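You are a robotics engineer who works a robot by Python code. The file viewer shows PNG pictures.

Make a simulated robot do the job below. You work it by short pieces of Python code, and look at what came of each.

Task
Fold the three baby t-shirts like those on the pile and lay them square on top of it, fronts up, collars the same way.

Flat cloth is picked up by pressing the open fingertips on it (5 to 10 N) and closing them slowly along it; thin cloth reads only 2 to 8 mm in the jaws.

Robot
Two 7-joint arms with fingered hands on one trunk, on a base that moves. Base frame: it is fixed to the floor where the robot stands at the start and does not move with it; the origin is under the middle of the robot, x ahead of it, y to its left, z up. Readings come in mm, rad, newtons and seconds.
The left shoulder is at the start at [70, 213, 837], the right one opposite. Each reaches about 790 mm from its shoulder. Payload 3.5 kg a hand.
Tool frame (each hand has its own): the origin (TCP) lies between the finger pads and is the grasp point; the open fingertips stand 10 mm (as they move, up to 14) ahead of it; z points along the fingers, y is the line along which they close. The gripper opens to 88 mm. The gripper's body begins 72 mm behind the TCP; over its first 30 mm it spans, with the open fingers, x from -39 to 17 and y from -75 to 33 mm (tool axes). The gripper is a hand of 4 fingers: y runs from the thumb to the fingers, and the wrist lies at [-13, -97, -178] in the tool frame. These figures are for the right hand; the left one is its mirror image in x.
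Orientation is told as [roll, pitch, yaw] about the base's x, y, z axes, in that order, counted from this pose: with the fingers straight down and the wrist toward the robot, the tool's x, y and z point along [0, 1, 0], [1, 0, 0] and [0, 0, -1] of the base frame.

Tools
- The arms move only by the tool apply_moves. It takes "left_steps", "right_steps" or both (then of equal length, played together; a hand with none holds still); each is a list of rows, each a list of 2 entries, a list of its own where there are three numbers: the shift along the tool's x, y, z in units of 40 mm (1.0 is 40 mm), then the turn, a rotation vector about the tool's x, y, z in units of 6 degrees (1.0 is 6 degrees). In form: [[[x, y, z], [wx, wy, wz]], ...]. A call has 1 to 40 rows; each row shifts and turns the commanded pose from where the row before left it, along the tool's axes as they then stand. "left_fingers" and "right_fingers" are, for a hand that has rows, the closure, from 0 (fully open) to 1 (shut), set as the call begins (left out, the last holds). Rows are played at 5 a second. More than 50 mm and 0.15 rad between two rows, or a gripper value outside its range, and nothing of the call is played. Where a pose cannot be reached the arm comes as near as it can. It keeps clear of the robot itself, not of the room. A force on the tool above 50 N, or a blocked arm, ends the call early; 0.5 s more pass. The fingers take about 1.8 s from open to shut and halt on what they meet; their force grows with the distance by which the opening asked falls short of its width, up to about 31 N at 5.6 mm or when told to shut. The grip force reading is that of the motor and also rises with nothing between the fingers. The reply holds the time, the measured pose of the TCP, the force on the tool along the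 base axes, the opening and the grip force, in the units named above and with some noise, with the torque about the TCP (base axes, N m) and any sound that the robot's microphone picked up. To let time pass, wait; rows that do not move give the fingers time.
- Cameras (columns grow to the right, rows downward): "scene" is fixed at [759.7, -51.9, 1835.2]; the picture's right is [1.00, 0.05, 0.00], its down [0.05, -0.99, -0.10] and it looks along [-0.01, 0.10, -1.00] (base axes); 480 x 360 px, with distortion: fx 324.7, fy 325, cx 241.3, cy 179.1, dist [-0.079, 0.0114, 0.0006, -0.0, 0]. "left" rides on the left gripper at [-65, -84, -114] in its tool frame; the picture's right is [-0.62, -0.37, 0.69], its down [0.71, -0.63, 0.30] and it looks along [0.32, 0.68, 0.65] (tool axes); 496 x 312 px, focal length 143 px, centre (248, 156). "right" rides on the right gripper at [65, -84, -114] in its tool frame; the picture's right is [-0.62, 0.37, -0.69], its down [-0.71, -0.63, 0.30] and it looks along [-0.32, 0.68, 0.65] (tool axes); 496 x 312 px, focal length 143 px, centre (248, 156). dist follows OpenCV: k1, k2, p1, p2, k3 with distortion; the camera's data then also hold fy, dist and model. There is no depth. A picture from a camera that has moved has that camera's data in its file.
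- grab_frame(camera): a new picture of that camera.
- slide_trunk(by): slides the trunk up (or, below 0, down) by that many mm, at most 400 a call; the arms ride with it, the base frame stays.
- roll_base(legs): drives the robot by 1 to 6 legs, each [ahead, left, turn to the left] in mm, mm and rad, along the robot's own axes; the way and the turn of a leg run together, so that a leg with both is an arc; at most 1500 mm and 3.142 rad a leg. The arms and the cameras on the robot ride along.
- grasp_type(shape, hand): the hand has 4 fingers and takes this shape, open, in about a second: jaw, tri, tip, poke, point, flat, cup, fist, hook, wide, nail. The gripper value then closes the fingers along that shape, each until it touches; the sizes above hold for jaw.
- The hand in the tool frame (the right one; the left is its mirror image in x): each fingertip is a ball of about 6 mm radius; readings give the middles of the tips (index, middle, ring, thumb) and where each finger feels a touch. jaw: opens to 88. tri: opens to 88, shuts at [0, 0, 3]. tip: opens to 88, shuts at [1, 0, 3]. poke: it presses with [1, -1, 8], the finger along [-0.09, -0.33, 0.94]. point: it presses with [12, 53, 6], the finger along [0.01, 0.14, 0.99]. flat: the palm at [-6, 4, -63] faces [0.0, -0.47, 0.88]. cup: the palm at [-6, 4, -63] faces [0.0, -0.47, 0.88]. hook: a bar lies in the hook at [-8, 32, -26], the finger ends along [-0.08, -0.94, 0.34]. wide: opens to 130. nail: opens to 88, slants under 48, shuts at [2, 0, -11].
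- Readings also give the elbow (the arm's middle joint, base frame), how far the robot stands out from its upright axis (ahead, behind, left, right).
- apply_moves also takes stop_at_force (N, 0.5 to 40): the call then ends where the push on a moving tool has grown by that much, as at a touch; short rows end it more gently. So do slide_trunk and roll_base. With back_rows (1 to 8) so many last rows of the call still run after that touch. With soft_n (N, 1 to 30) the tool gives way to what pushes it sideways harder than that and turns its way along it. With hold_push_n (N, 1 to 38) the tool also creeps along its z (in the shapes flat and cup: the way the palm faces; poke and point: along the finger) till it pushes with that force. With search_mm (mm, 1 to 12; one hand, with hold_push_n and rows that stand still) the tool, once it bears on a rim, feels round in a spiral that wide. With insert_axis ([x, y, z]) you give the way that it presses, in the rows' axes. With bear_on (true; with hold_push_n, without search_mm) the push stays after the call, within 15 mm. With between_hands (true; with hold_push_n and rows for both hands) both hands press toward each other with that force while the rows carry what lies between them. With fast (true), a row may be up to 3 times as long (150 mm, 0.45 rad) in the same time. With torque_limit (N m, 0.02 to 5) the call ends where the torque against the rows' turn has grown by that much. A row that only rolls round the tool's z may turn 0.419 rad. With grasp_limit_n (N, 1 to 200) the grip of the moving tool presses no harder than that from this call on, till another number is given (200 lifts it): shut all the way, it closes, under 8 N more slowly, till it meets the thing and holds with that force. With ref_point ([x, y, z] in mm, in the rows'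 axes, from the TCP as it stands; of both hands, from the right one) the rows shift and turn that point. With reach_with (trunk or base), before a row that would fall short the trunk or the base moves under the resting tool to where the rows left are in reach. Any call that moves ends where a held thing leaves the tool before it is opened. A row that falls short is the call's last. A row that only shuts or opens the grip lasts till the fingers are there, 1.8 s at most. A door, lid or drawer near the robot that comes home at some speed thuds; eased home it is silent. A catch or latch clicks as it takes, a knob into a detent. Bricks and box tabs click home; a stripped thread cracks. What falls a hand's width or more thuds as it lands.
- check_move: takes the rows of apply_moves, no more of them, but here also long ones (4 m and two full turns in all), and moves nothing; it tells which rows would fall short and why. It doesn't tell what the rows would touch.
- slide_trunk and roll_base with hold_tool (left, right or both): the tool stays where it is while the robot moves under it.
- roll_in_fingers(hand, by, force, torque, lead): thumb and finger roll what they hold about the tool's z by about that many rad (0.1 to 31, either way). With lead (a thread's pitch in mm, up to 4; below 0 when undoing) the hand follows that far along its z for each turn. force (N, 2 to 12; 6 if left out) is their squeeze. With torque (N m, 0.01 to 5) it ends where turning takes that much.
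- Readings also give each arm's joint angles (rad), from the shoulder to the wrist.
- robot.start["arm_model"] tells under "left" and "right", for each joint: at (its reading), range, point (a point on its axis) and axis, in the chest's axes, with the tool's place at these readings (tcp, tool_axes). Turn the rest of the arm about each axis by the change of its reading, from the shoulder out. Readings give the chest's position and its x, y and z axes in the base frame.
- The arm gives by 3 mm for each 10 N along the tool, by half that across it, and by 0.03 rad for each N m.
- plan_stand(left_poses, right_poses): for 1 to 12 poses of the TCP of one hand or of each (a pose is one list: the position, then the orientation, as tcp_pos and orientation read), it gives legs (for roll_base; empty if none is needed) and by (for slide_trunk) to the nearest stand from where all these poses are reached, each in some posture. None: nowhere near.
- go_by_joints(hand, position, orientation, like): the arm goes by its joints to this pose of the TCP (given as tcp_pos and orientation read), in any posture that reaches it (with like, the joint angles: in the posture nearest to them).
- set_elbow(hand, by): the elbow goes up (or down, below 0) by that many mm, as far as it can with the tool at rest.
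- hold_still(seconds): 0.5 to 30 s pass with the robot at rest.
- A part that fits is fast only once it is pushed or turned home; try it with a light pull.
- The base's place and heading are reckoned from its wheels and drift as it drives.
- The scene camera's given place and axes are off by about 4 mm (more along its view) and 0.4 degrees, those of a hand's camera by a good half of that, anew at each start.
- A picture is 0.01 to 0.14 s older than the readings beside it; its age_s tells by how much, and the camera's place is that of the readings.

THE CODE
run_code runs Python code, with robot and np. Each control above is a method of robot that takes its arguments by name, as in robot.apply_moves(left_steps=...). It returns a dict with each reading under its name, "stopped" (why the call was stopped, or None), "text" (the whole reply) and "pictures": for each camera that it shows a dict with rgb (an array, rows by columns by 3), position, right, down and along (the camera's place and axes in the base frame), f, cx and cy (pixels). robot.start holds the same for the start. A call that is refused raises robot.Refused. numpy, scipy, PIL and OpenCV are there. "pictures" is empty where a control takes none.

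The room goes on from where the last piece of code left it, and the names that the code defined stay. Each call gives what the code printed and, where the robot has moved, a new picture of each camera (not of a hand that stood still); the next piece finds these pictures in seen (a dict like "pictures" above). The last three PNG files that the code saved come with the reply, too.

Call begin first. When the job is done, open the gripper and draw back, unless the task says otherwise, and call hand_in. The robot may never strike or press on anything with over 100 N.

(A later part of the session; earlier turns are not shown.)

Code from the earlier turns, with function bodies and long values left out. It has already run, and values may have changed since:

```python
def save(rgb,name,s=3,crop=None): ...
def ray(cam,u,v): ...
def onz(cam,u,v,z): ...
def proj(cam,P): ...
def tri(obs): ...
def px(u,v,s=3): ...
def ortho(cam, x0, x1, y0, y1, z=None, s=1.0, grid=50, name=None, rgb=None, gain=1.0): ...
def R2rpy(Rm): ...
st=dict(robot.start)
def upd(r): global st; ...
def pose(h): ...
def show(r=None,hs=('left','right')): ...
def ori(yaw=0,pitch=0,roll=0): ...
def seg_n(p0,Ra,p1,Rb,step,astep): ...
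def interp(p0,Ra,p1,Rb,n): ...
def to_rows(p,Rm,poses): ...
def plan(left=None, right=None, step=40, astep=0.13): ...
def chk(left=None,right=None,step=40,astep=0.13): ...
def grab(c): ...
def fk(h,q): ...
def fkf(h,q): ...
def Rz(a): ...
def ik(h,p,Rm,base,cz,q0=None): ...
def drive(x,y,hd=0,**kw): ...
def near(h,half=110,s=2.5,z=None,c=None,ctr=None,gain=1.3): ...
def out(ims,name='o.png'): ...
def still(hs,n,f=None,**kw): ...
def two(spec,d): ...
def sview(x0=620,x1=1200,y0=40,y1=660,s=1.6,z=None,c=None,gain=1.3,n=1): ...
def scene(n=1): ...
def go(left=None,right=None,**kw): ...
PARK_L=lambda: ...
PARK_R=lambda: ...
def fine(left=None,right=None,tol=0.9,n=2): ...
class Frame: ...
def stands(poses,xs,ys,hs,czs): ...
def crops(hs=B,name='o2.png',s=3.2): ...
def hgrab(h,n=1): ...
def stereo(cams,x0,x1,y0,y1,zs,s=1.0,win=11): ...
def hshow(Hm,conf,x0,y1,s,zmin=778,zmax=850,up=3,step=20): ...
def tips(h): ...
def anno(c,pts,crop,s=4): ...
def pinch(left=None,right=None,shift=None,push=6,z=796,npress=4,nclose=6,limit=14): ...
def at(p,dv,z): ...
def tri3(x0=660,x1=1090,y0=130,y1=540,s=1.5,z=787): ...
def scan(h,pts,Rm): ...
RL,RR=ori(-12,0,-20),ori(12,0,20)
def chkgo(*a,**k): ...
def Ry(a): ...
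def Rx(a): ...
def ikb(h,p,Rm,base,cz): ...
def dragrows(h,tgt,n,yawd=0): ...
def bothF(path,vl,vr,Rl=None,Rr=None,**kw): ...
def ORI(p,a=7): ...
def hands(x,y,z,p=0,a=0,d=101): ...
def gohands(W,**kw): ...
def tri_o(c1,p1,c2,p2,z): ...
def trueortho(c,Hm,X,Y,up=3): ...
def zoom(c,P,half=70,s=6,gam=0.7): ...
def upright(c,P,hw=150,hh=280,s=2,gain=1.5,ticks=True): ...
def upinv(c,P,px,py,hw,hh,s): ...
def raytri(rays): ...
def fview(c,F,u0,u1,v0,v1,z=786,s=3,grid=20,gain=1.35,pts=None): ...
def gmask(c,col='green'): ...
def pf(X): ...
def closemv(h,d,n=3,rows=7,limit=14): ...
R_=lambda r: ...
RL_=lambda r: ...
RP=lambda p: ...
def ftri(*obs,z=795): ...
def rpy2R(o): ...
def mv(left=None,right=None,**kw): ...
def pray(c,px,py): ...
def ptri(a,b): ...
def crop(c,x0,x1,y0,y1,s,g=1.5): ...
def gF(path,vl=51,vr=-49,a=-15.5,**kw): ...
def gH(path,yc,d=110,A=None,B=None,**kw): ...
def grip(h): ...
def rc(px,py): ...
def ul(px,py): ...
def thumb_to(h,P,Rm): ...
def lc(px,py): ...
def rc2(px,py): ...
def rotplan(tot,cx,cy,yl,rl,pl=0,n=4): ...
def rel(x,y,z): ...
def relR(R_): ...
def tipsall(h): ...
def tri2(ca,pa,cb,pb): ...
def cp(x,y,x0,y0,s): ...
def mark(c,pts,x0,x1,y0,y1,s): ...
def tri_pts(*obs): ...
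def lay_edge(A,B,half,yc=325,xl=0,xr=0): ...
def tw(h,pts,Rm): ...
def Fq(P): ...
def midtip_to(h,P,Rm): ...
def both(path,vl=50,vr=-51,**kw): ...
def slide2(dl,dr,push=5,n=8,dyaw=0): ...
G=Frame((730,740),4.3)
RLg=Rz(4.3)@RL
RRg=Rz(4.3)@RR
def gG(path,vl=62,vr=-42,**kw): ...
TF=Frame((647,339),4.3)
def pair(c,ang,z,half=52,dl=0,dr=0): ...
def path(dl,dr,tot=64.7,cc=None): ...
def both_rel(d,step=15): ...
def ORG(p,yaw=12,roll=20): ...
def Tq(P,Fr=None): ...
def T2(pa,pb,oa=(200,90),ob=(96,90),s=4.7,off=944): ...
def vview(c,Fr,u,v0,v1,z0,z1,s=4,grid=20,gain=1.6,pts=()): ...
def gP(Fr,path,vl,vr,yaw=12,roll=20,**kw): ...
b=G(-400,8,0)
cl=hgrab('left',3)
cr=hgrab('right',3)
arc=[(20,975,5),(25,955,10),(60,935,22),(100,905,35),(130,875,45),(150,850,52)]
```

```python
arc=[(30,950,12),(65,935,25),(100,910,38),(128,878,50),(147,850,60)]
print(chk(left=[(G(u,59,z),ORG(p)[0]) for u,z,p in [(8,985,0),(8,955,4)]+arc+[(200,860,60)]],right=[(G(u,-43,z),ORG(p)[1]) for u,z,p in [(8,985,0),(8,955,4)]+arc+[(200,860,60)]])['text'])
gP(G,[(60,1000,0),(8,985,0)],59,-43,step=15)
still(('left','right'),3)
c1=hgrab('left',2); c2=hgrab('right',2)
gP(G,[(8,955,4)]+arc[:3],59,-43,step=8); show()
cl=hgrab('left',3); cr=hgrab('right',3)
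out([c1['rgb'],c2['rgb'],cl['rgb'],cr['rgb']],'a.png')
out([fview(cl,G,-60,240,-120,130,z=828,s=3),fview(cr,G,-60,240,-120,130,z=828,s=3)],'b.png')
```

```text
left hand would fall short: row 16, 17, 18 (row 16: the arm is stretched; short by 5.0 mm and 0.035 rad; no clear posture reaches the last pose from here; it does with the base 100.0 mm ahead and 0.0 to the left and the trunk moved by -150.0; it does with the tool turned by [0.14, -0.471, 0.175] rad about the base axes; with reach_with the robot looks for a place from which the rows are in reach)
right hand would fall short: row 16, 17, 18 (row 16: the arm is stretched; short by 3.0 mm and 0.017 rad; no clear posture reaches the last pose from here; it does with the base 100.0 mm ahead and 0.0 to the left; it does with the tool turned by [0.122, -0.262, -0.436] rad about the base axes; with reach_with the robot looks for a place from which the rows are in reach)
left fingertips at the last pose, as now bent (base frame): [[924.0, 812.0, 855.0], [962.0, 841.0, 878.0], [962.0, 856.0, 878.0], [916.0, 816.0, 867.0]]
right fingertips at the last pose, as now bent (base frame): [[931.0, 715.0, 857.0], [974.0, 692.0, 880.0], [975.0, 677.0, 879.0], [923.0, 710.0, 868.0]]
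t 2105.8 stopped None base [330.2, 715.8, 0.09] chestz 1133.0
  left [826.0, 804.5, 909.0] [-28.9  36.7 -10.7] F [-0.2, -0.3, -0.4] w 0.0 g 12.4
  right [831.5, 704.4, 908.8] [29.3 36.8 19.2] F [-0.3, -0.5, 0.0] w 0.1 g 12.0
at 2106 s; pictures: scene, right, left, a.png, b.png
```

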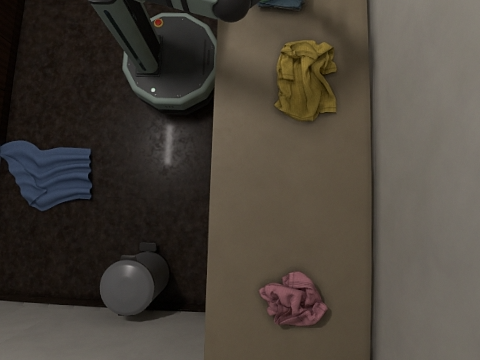

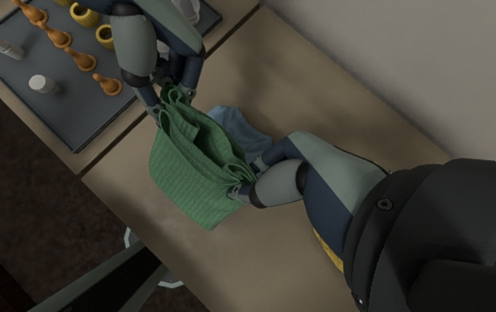

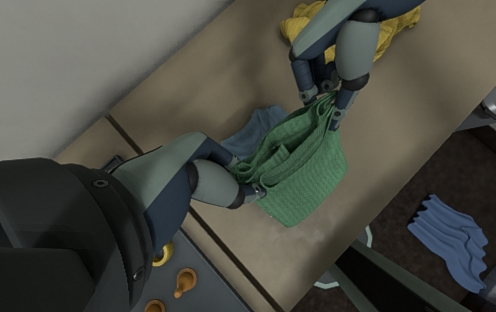

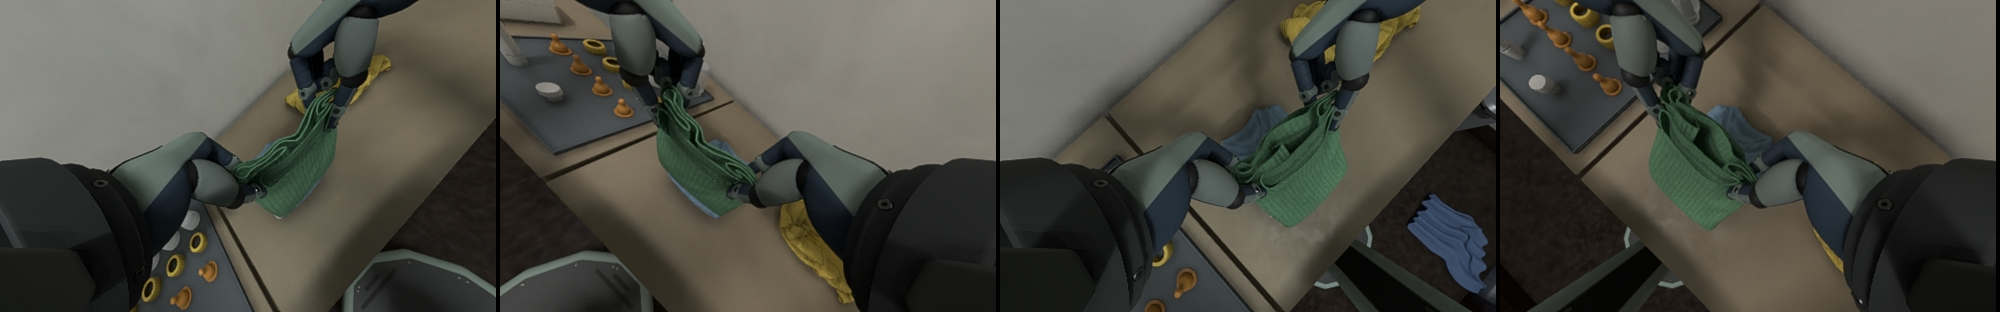

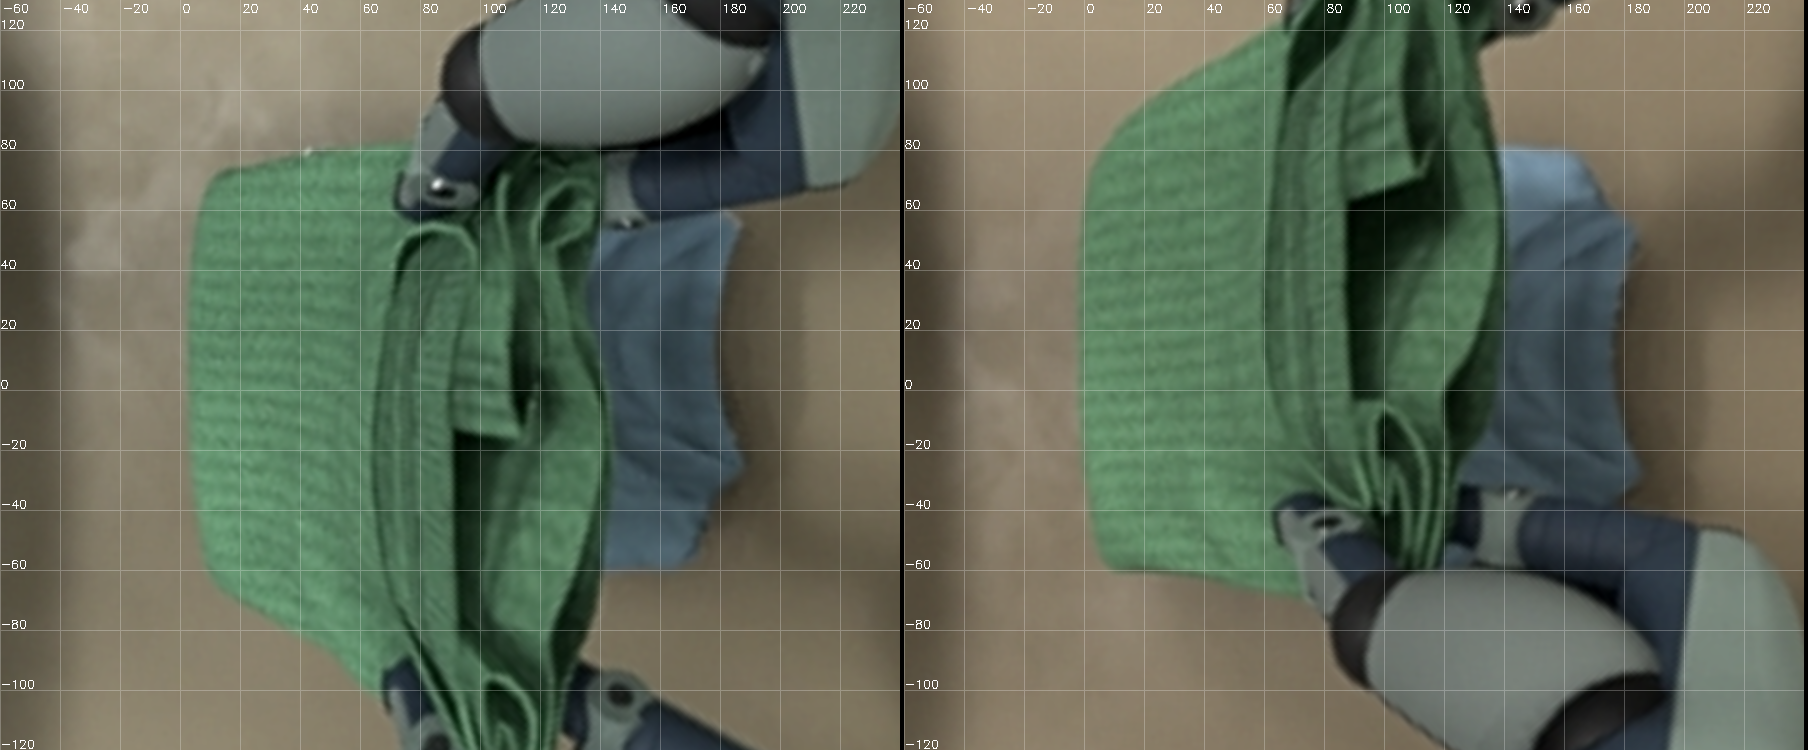

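```python
upd(robot.roll_base(legs=[[35,0,0]],hold_tool='both')); upd(robot.slide_trunk(by=-70,hold_tool='both')); show()
print(chk(left=[(G(u,59,z),ORG(p)[0]) for u,z,p in arc[3:]+[(205,860,60)]],right=[(G(u,-43,z),ORG(p)[1]) for u,z,p in arc[3:]+[(205,860,60)]])['text'])
gP(G,arc[3:],59,-43,step=8); show()
cl=hgrab('left',3); cr=hgrab('right',3)
out([crop(cl,190,420,60,290,4),crop(cr,76,306,60,290,4)],'a.png')
out([fview(cl,G,-60,240,-120,130,z=832,s=3),fview(cr,G,-60,240,-120,130,z=832,s=3)],'b.png')
print([Tq(t,G) for t in tips('left')],[Tq(t,G) for t in tips('right')])
```

```text
t 2109.1 stopped None base [364.9, 723.6, 0.092] chestz 1064.8
  left [825.6, 806.6, 910.8] [-29.2  37.  -10.5] F [0.5, 0.0, -0.1] w 0.0 g 11.6
  right [833.7, 704.7, 909.7] [29.4 36.8 19.1] F [-0.1, 0.4, 0.2] w 0.1 g 12.2
left hand would fall short: row 6 (row 6: the arm is stretched; short by 20.0 mm and 0.0 rad; no clear posture reaches the last pose from here; it does with the base 100.0 mm ahead and 0.0 to the left; it does with the tool turned by [0.14, -0.471, 0.175] rad about the base axes; with reach_with the robot looks for a place from which the rows are in reach)
right hand would fall short: row 6 (row 6: the arm is stretched; short by 12.0 mm and 0.0 rad; no clear posture reaches the last pose from here; it does with the base 100.0 mm ahead and 0.0 to the left; it does with the tool turned by [0.122, -0.262, -0.436] rad about the base axes; with reach_with the robot looks for a place from which the rows are in reach)
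left fingertips at the last pose, as now bent (base frame): [[930.0, 810.0, 856.0], [968.0, 839.0, 878.0], [968.0, 855.0, 877.0], [922.0, 816.0, 867.0]]
right fingertips at the last pose, as now bent (base frame): [[936.0, 714.0, 856.0], [979.0, 691.0, 879.0], [981.0, 676.0, 878.0], [927.0, 708.0, 868.0]]
t 2112.5 stopped None base [364.8, 723.6, 0.092] chestz 1063.9
  left [873.0, 809.0, 848.5] [-40.2  57.9 -18.8] F [0.1, -0.3, -0.1] w 0.0 g 11.7
  right [879.8, 707.7, 849.8] [39.9 57.9 27.4] F [-0.2, 0.1, 0.7] w 0.1 g 11.9
[array([146.8,  54.7, 845.9]), array([139.3,  61.9, 857.1])] [array([145.9, -39.8, 848.1]), array([137.4, -47.2, 858.7])]
at 2112 s; pictures: scene, right, left, a.png, b.png
```

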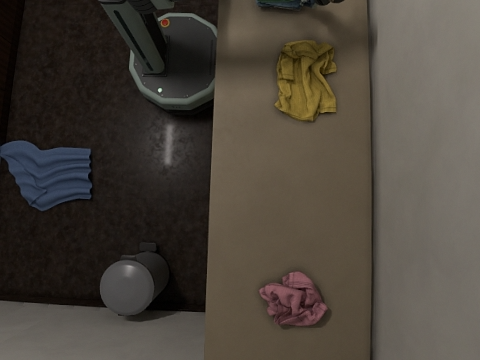

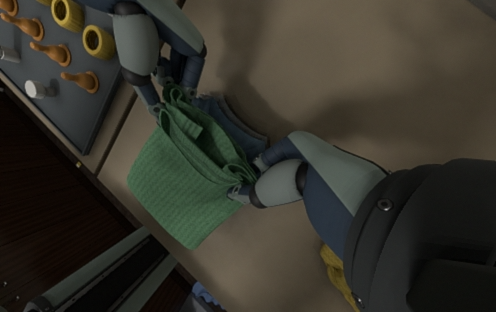

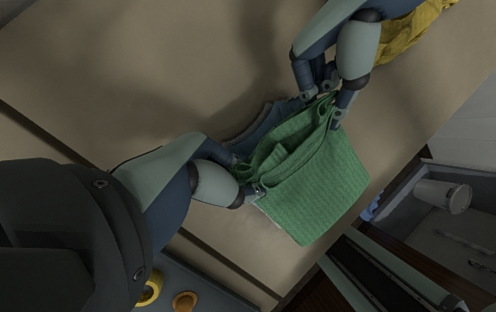

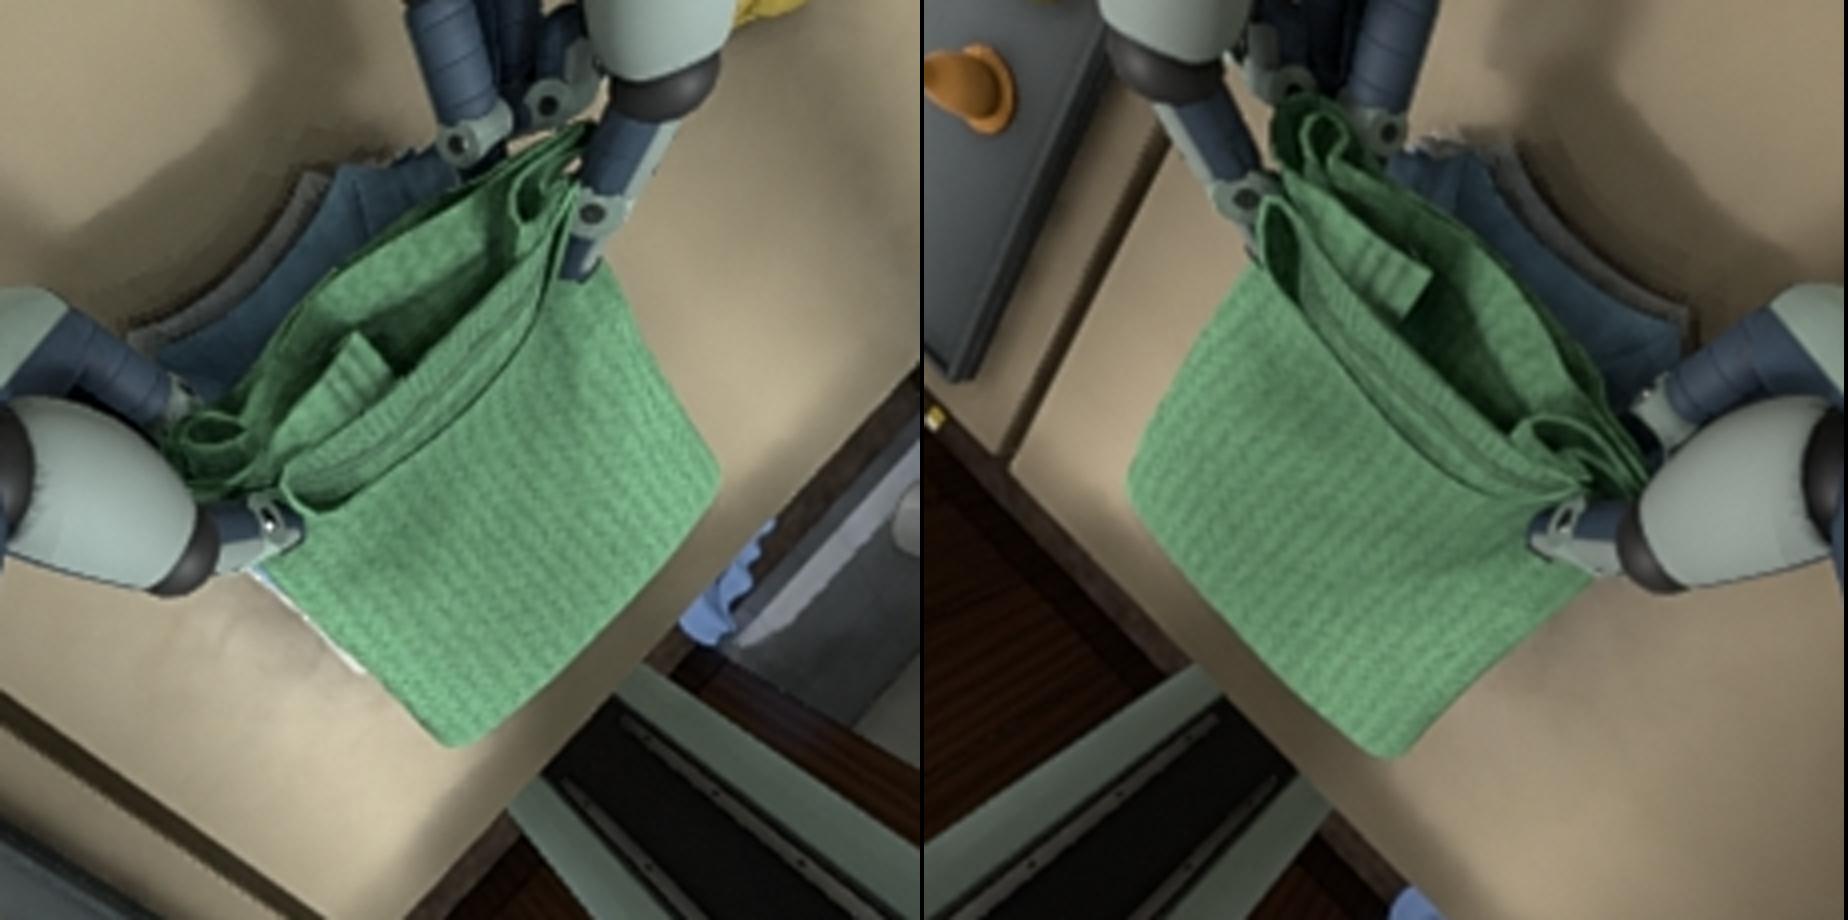

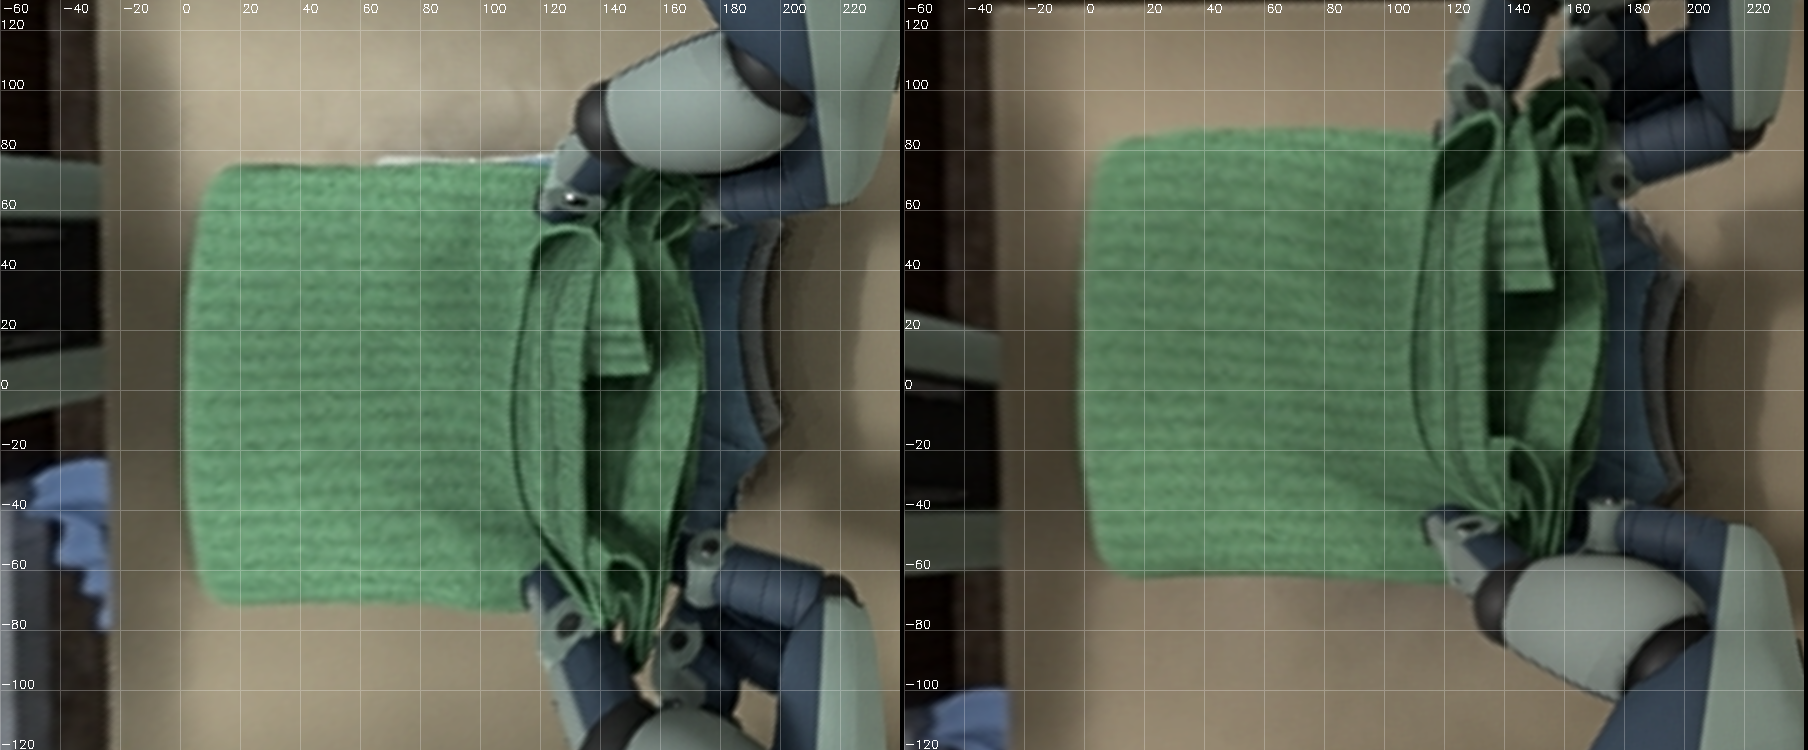

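```python
gP(G,[(156,847,60)],59,-43,step=5)
still(('left','right'),5,f=0.72); show()
print([Tq(t,G) for t in tips('left')],[Tq(t,G) for t in tips('right')])
c1=hgrab('left',2); c2=hgrab('right',2)
A6,B6=ORG(58); A5,B5=ORG(48)
Lw=[(G(178,72,847),A6),(G(196,95,850),A5),(G(200,110,900),ORG(35)[0])]; Rw=[(G(178,-56,847),B6),(G(196,-79,850),B5),(G(200,-94,900),ORG(35)[1])]
print(chk(left=Lw,right=Rw)['text'])
out([crop(c1,190,420,60,290,4),crop(c2,76,306,60,290,4)],'a.png')
```

```text
t 2115.1 stopped None base [364.9, 723.6, 0.092] chestz 1063.9
  left [879.8, 810.7, 847.3] [-39.1  58.2 -18.7] F [0.2, -0.2, -0.3] w 24.0 g 0.1
  right [888.0, 708.6, 846.8] [39.9 57.9 27.4] F [-0.4, 0.7, 0.7] w 25.2 g 0.0
[array([160.7,  54.3, 830.5]), array([143.4,  62.5, 861.6])] [array([161.6, -38.1, 829.3]), array([143.3, -46.1, 861.8])]
every row is in reach
left fingertips at the last pose, as now bent (base frame): [[935.0, 861.0, 887.0], [941.0, 887.0, 928.0], [941.0, 903.0, 928.0], [905.0, 866.0, 908.0]]
right fingertips at the last pose, as now bent (base frame): [[950.0, 667.0, 887.0], [959.0, 642.0, 928.0], [962.0, 627.0, 929.0], [919.0, 657.0, 909.0]]
at 2115 s; pictures: scene, right, left, a.png
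```

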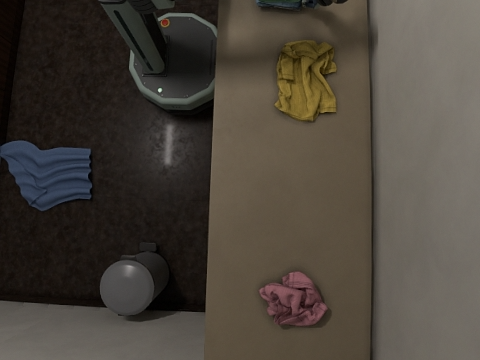

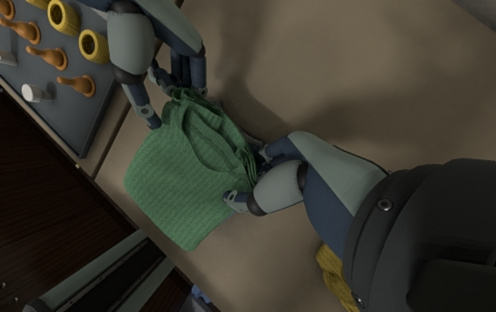

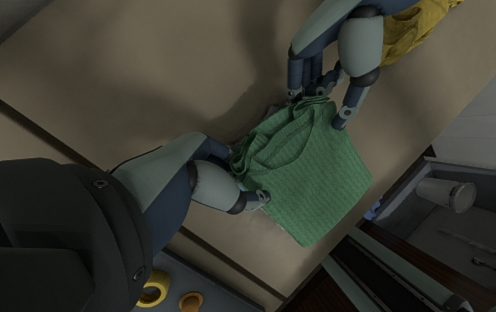

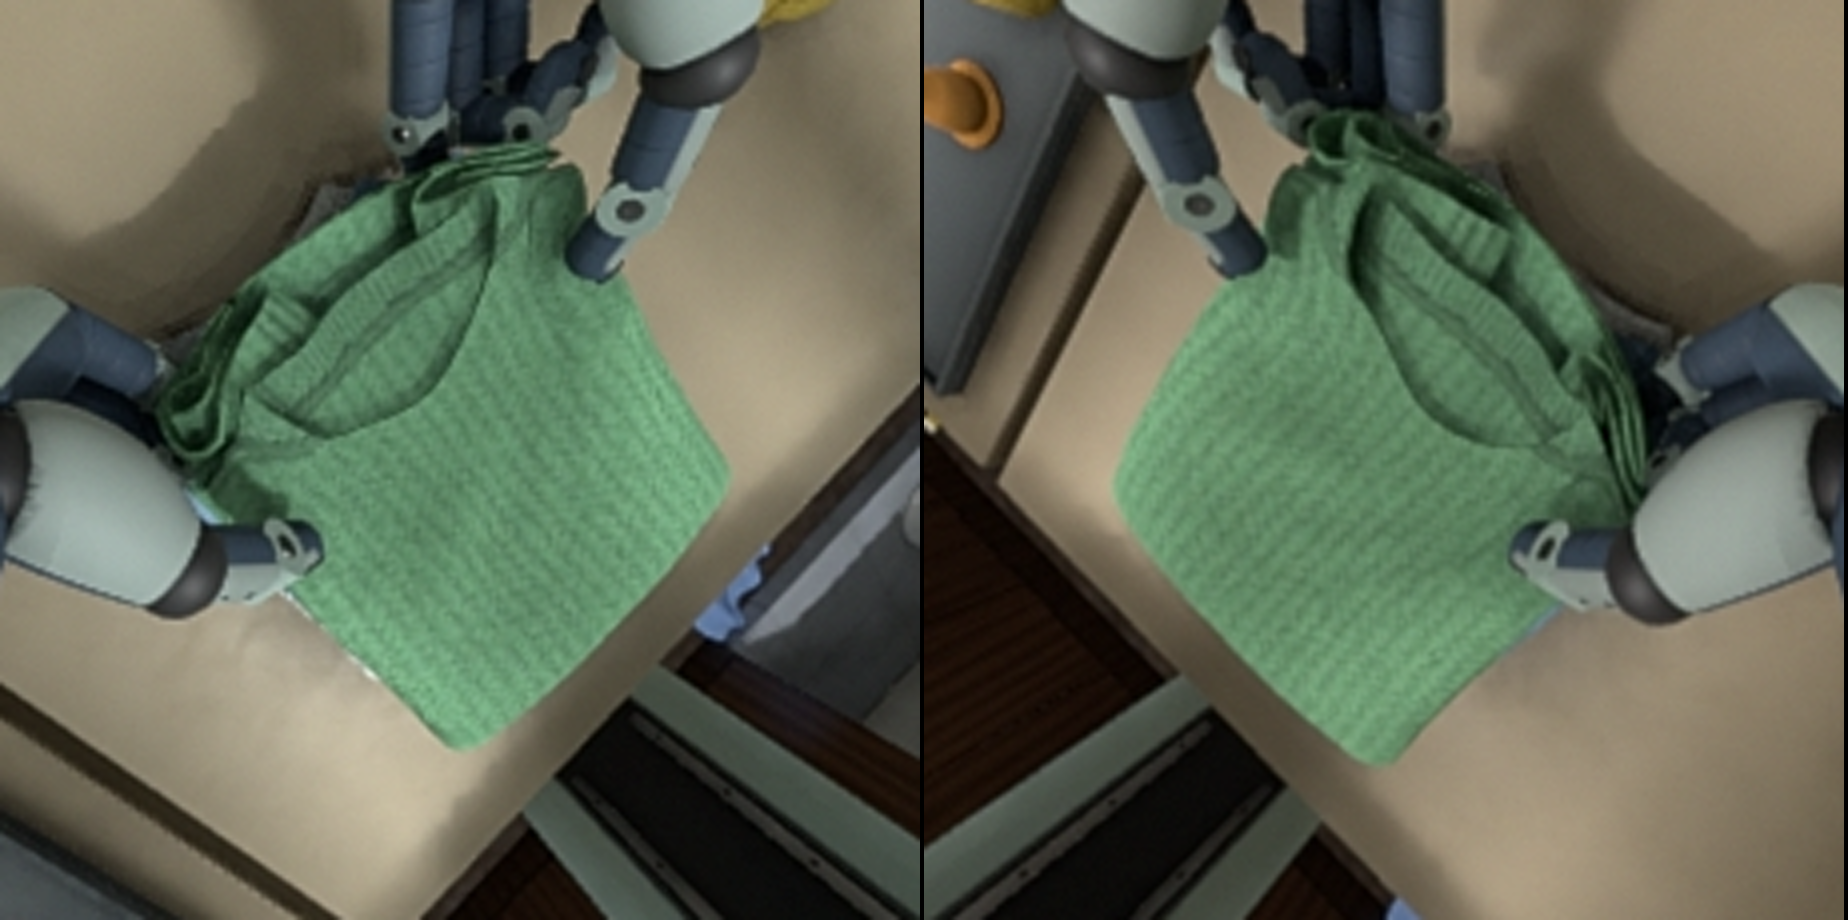

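```python
go(left=Lw[:2],right=Rw[:2],step=6,quiet=True); show()
go(left=[Lw[2],(G(170,100,930),RLg)],right=[Rw[2],(G(170,-84,930),RRg)],step=20,quiet=True)
cl=hgrab('left',3); cr=hgrab('right',3)
out([crop(cl,230,470,80,312,3.9),crop(cr,26,266,80,312,3.9)],'a.png')
out([fview(cl,G,-20,240,-110,120,z=838,s=3.5),fview(cr,G,-20,240,-110,120,z=838,s=3.5)],'b.png')
```

```text
t 2117.5 stopped None base [364.8, 723.6, 0.092] chestz 1063.7
  left [919.3, 849.3, 848.4] [-32.9  46.6 -13.2] F [-0.2, -0.5, 0.1] w 23.9 g 0.2
  right [931.5, 675.1, 848.9] [32.4 46.7 21.5] F [-0.4, -0.3, -0.7] w 25.2 g 0.1
at 2120 s; pictures: scene, right, left, a.png, b.png
```

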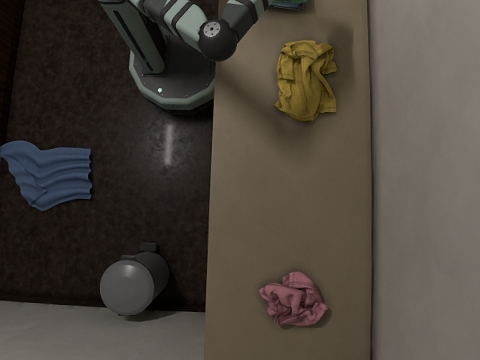

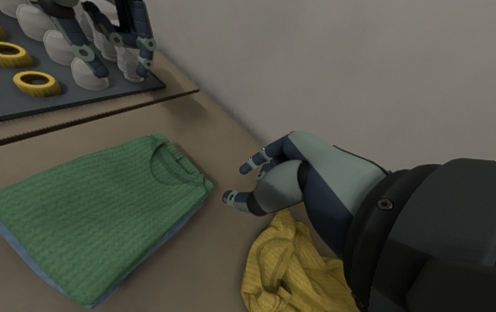

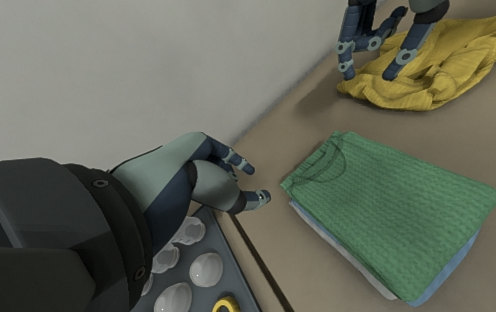

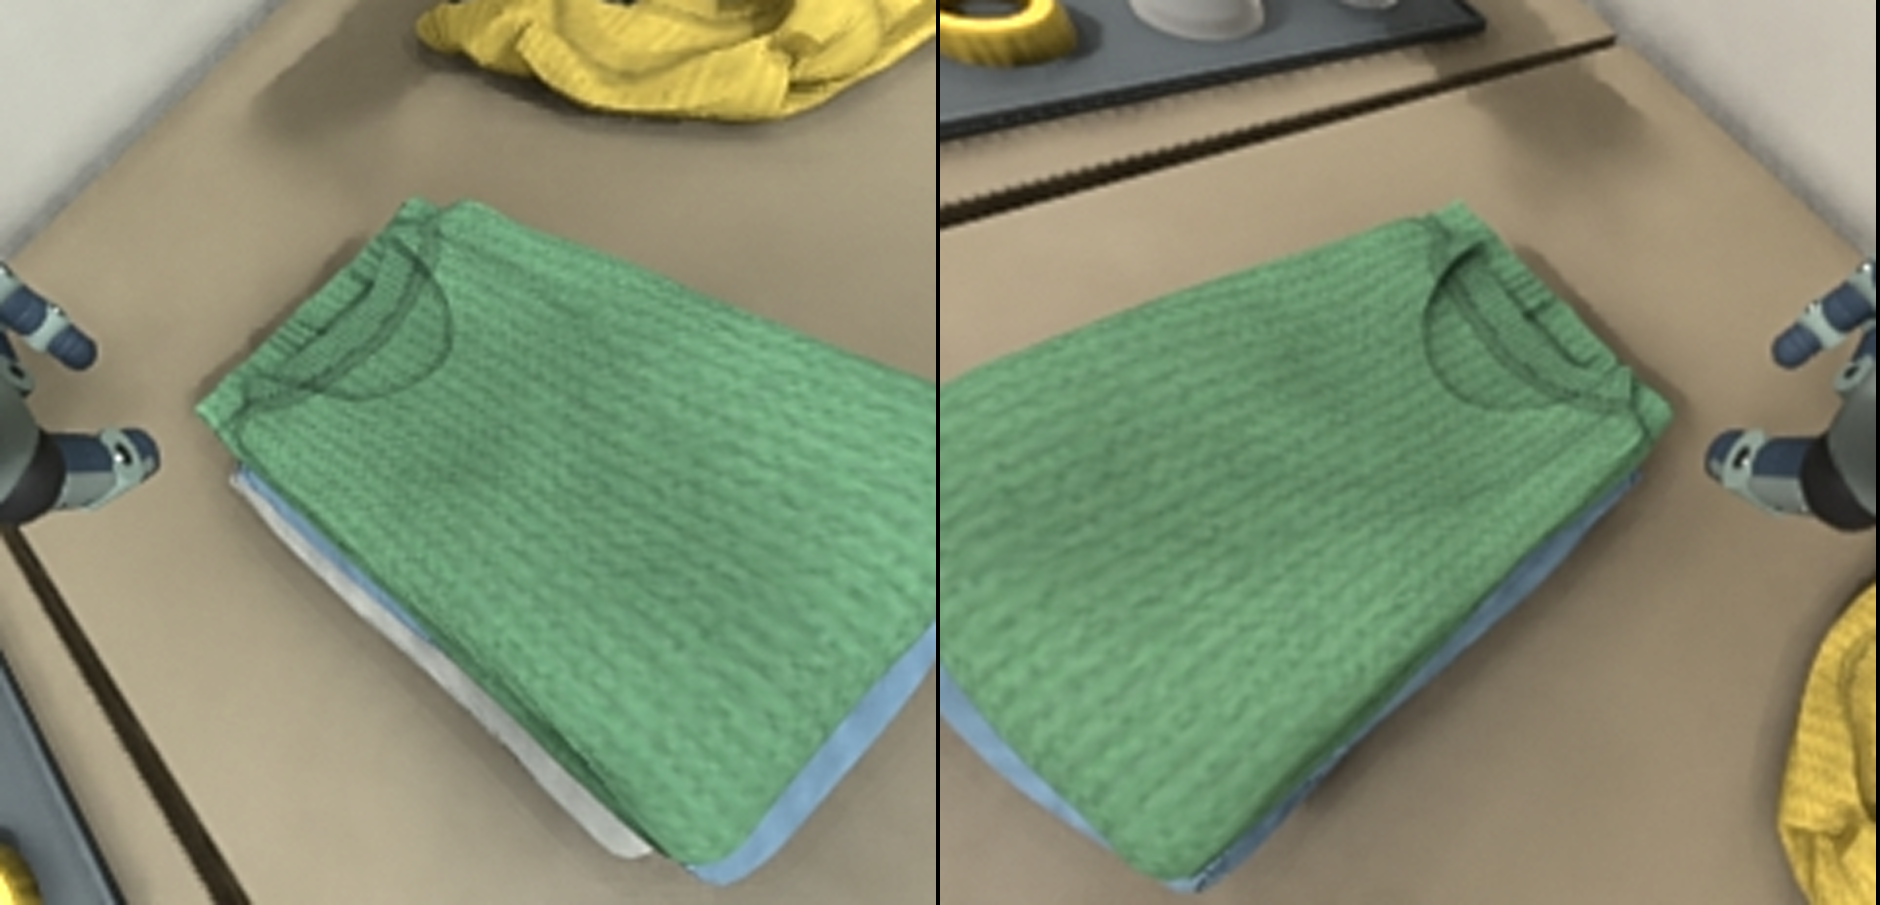

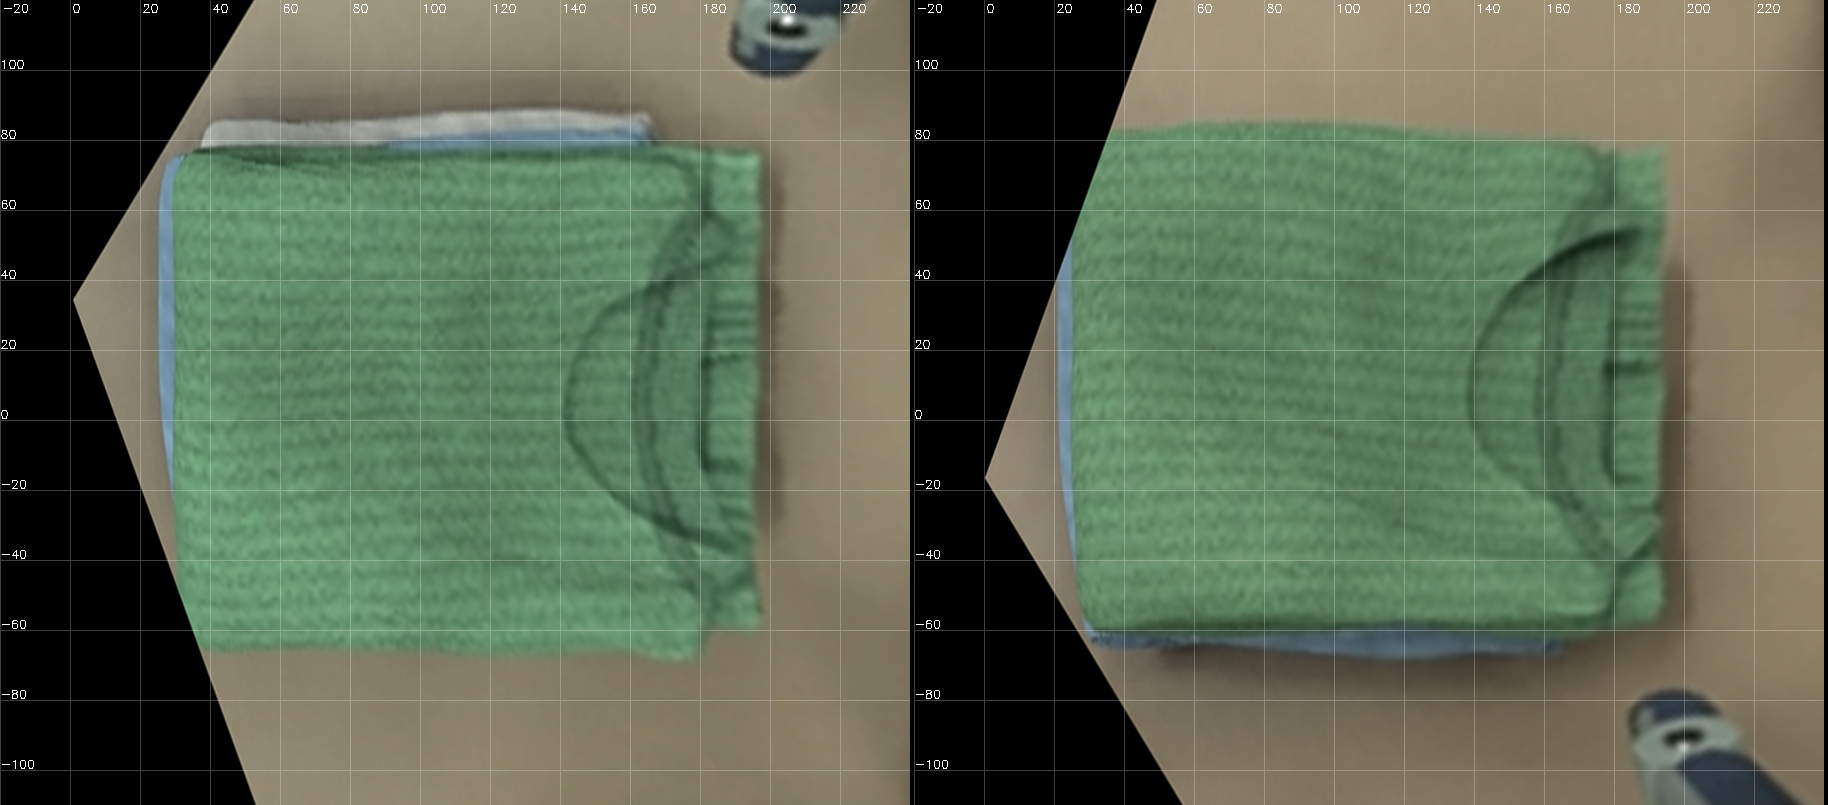

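```python
go(left=[(rel(440,130,960),relR(RL))],right=[(rel(440,-130,960),relR(RR))],step=35,quiet=True,lf=0.72,rf=0.72)
upd(robot.slide_trunk(by=-22))
b=TF(-255,-90,0); drive(b[0],b[1],4.3)
drive(b[0],b[1],16)
Rfar=ori(90,0,0); Rnear=ori(0,0,-10)
go(left=[(TF(200,0,900),RLg),(TF(215,-30,860),Rnear)],right=[(TF(330,-170,900),ori(55,0,10)),(TF(392,-60,860),Rfar)],step=35,quiet=True); show()
cl=hgrab('left',3); cr=hgrab('right',3)
pp=list(tips('left'))+list(tips('right'))
out([crop(cl,200,440,80,290,3.9),crop(cr,26,266,80,290,3.9)],'a.png')
out([fview(cl,TF,160,460,-140,120,z=787,s=3.2,pts=pp),fview(cr,TF,160,460,-140,120,z=787,s=3.2,pts=pp)],'b.png')
```

```text
base [397.8, 230.9, 0.093] None
base [399.1, 231.9, 0.282] None
t 2130.7 stopped None base [399.1, 231.9, 0.282] chestz 1044.1
  left [865.0, 326.3, 860.6] [-10.   -0.1  -0.1] F [1.4, 1.5, -0.2] w 23.9 g 0.1
  right [1042.2, 309.9, 860.0] [ 0.1  0.  89.9] F [0.1, -0.8, 0.3] w 25.1 g 0.0
at 2131 s; pictures: scene, right, left, a.png, b.png
```

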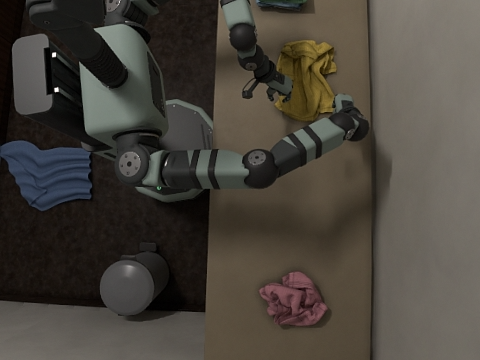

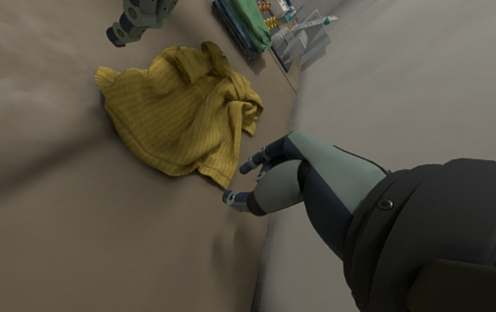

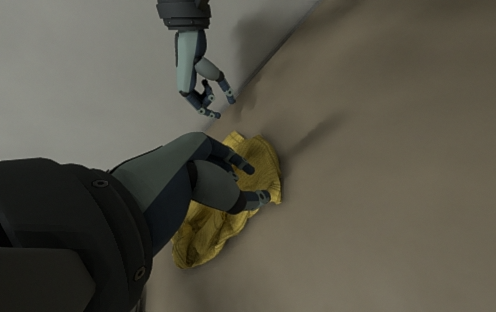

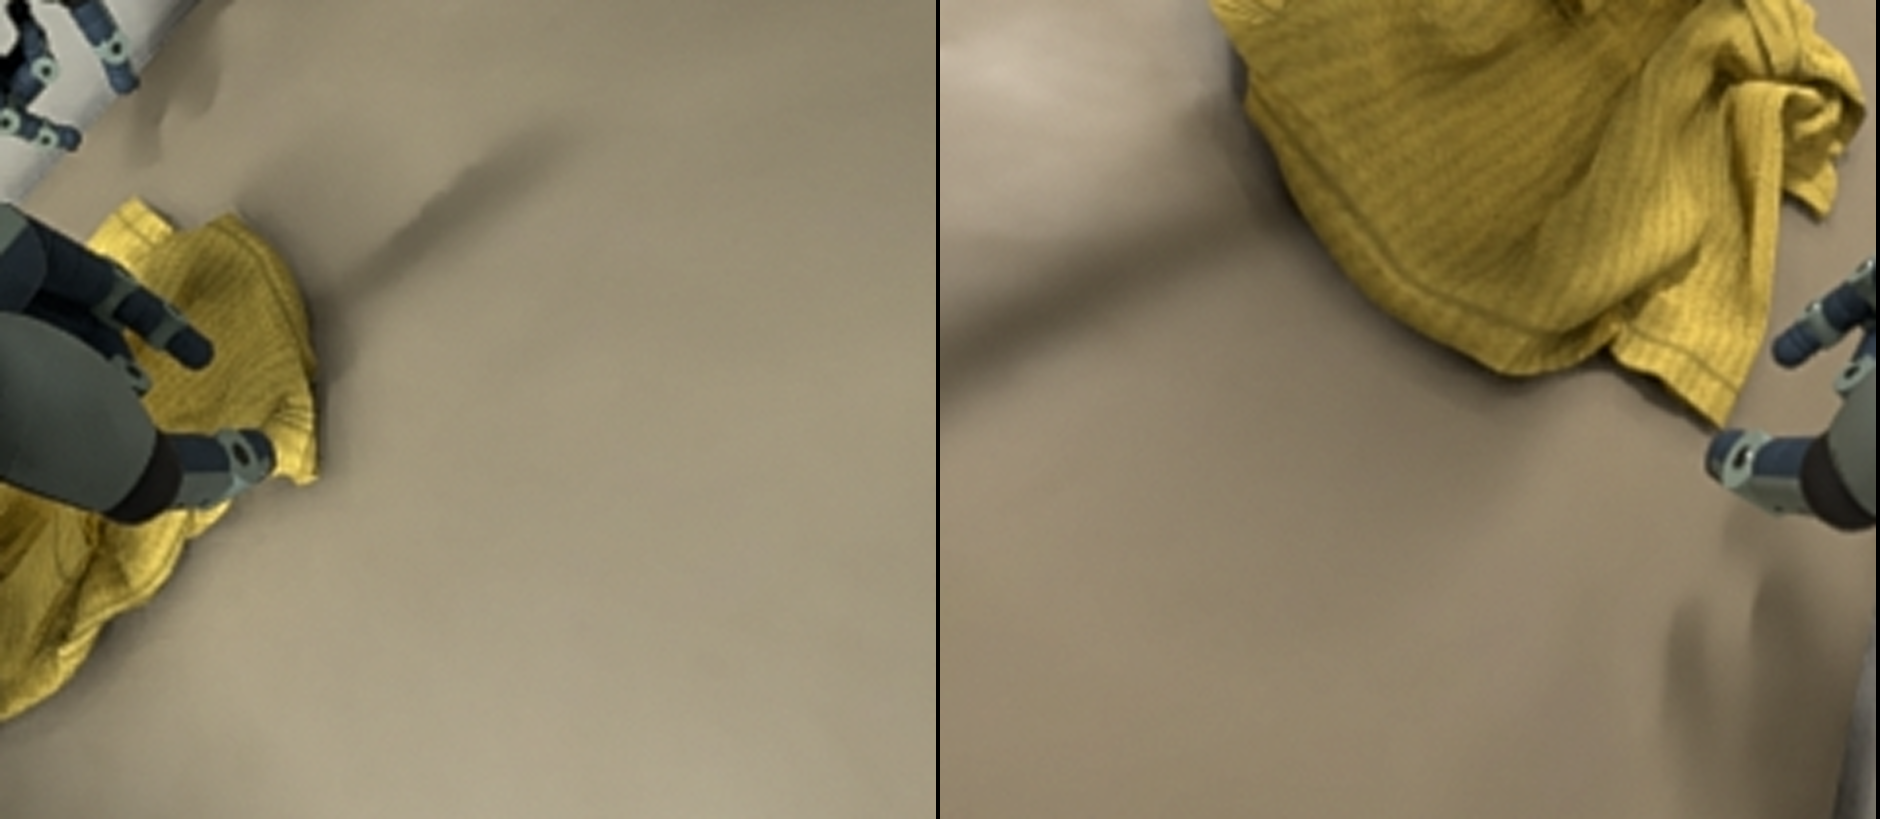

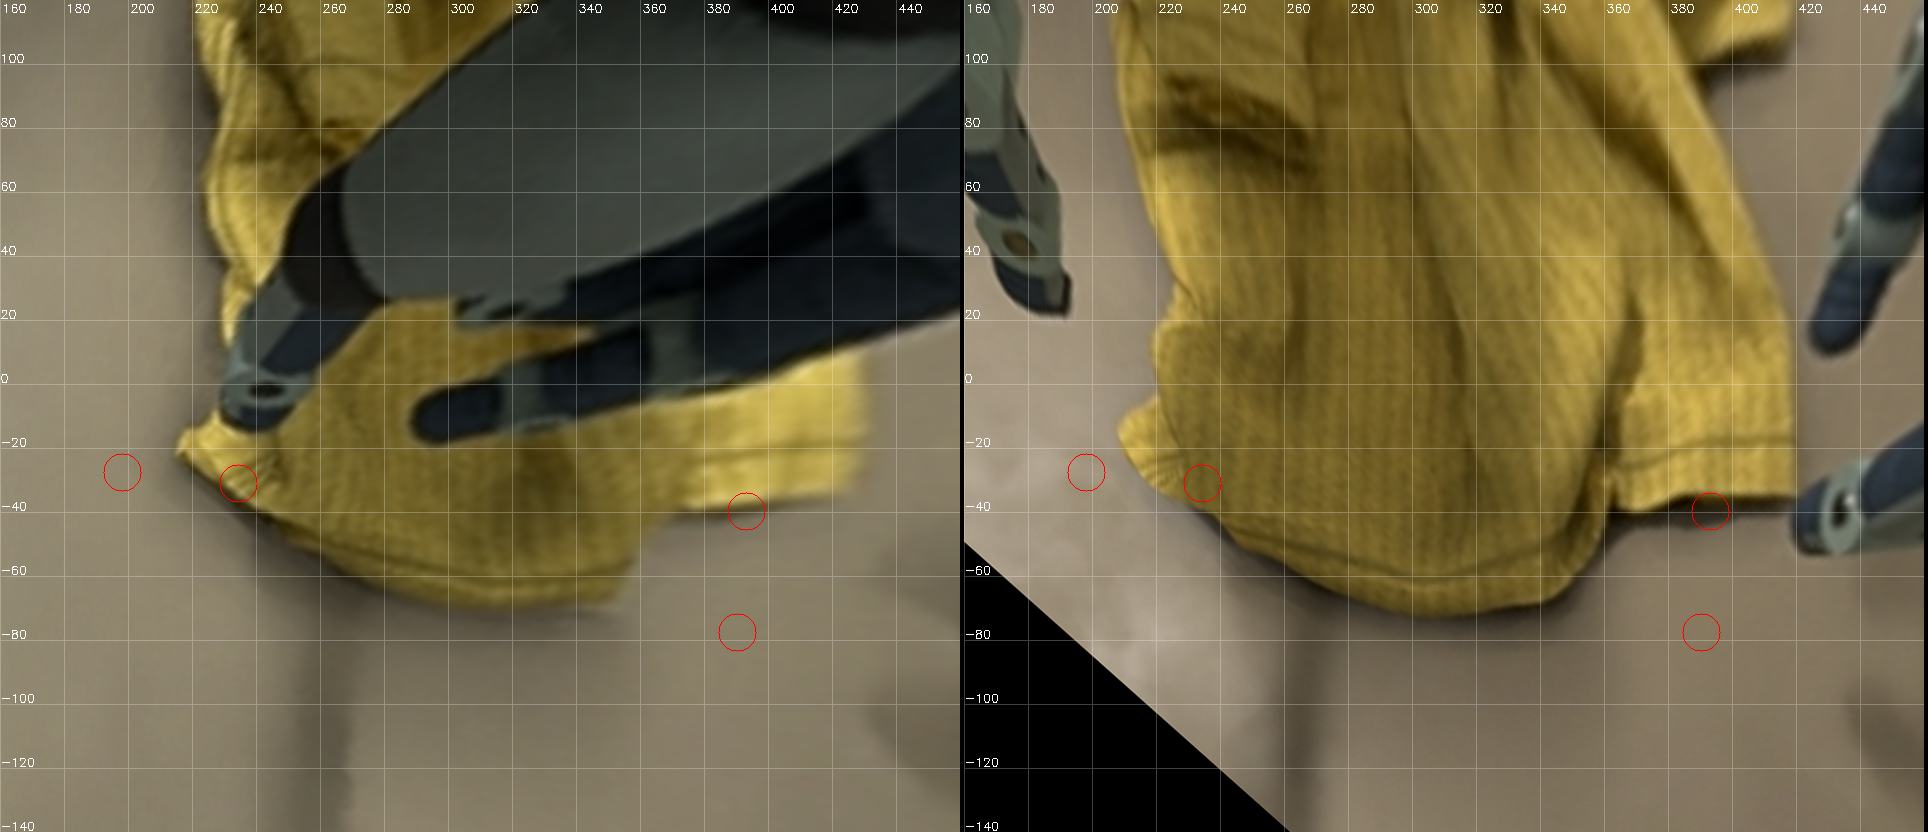

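```python
go(left=[(TF(235,55,850),ori(0,0,-10))],right=[(TF(330,-75,850),ori(80,0,0))],step=25,quiet=True)
cl=hgrab('left',4); cr=hgrab('right',4)
out([crop(cl,200,400,90,280,4.7),crop(cr,60,260,40,230,4.7)],'a.png')
out([fview(cl,TF,180,440,-100,80,z=797,s=3.7),fview(cr,TF,180,440,-100,80,z=797,s=3.7)],'b.png')
```

```text
at 2132 s; pictures: scene, right, left, a.png, b.png
```

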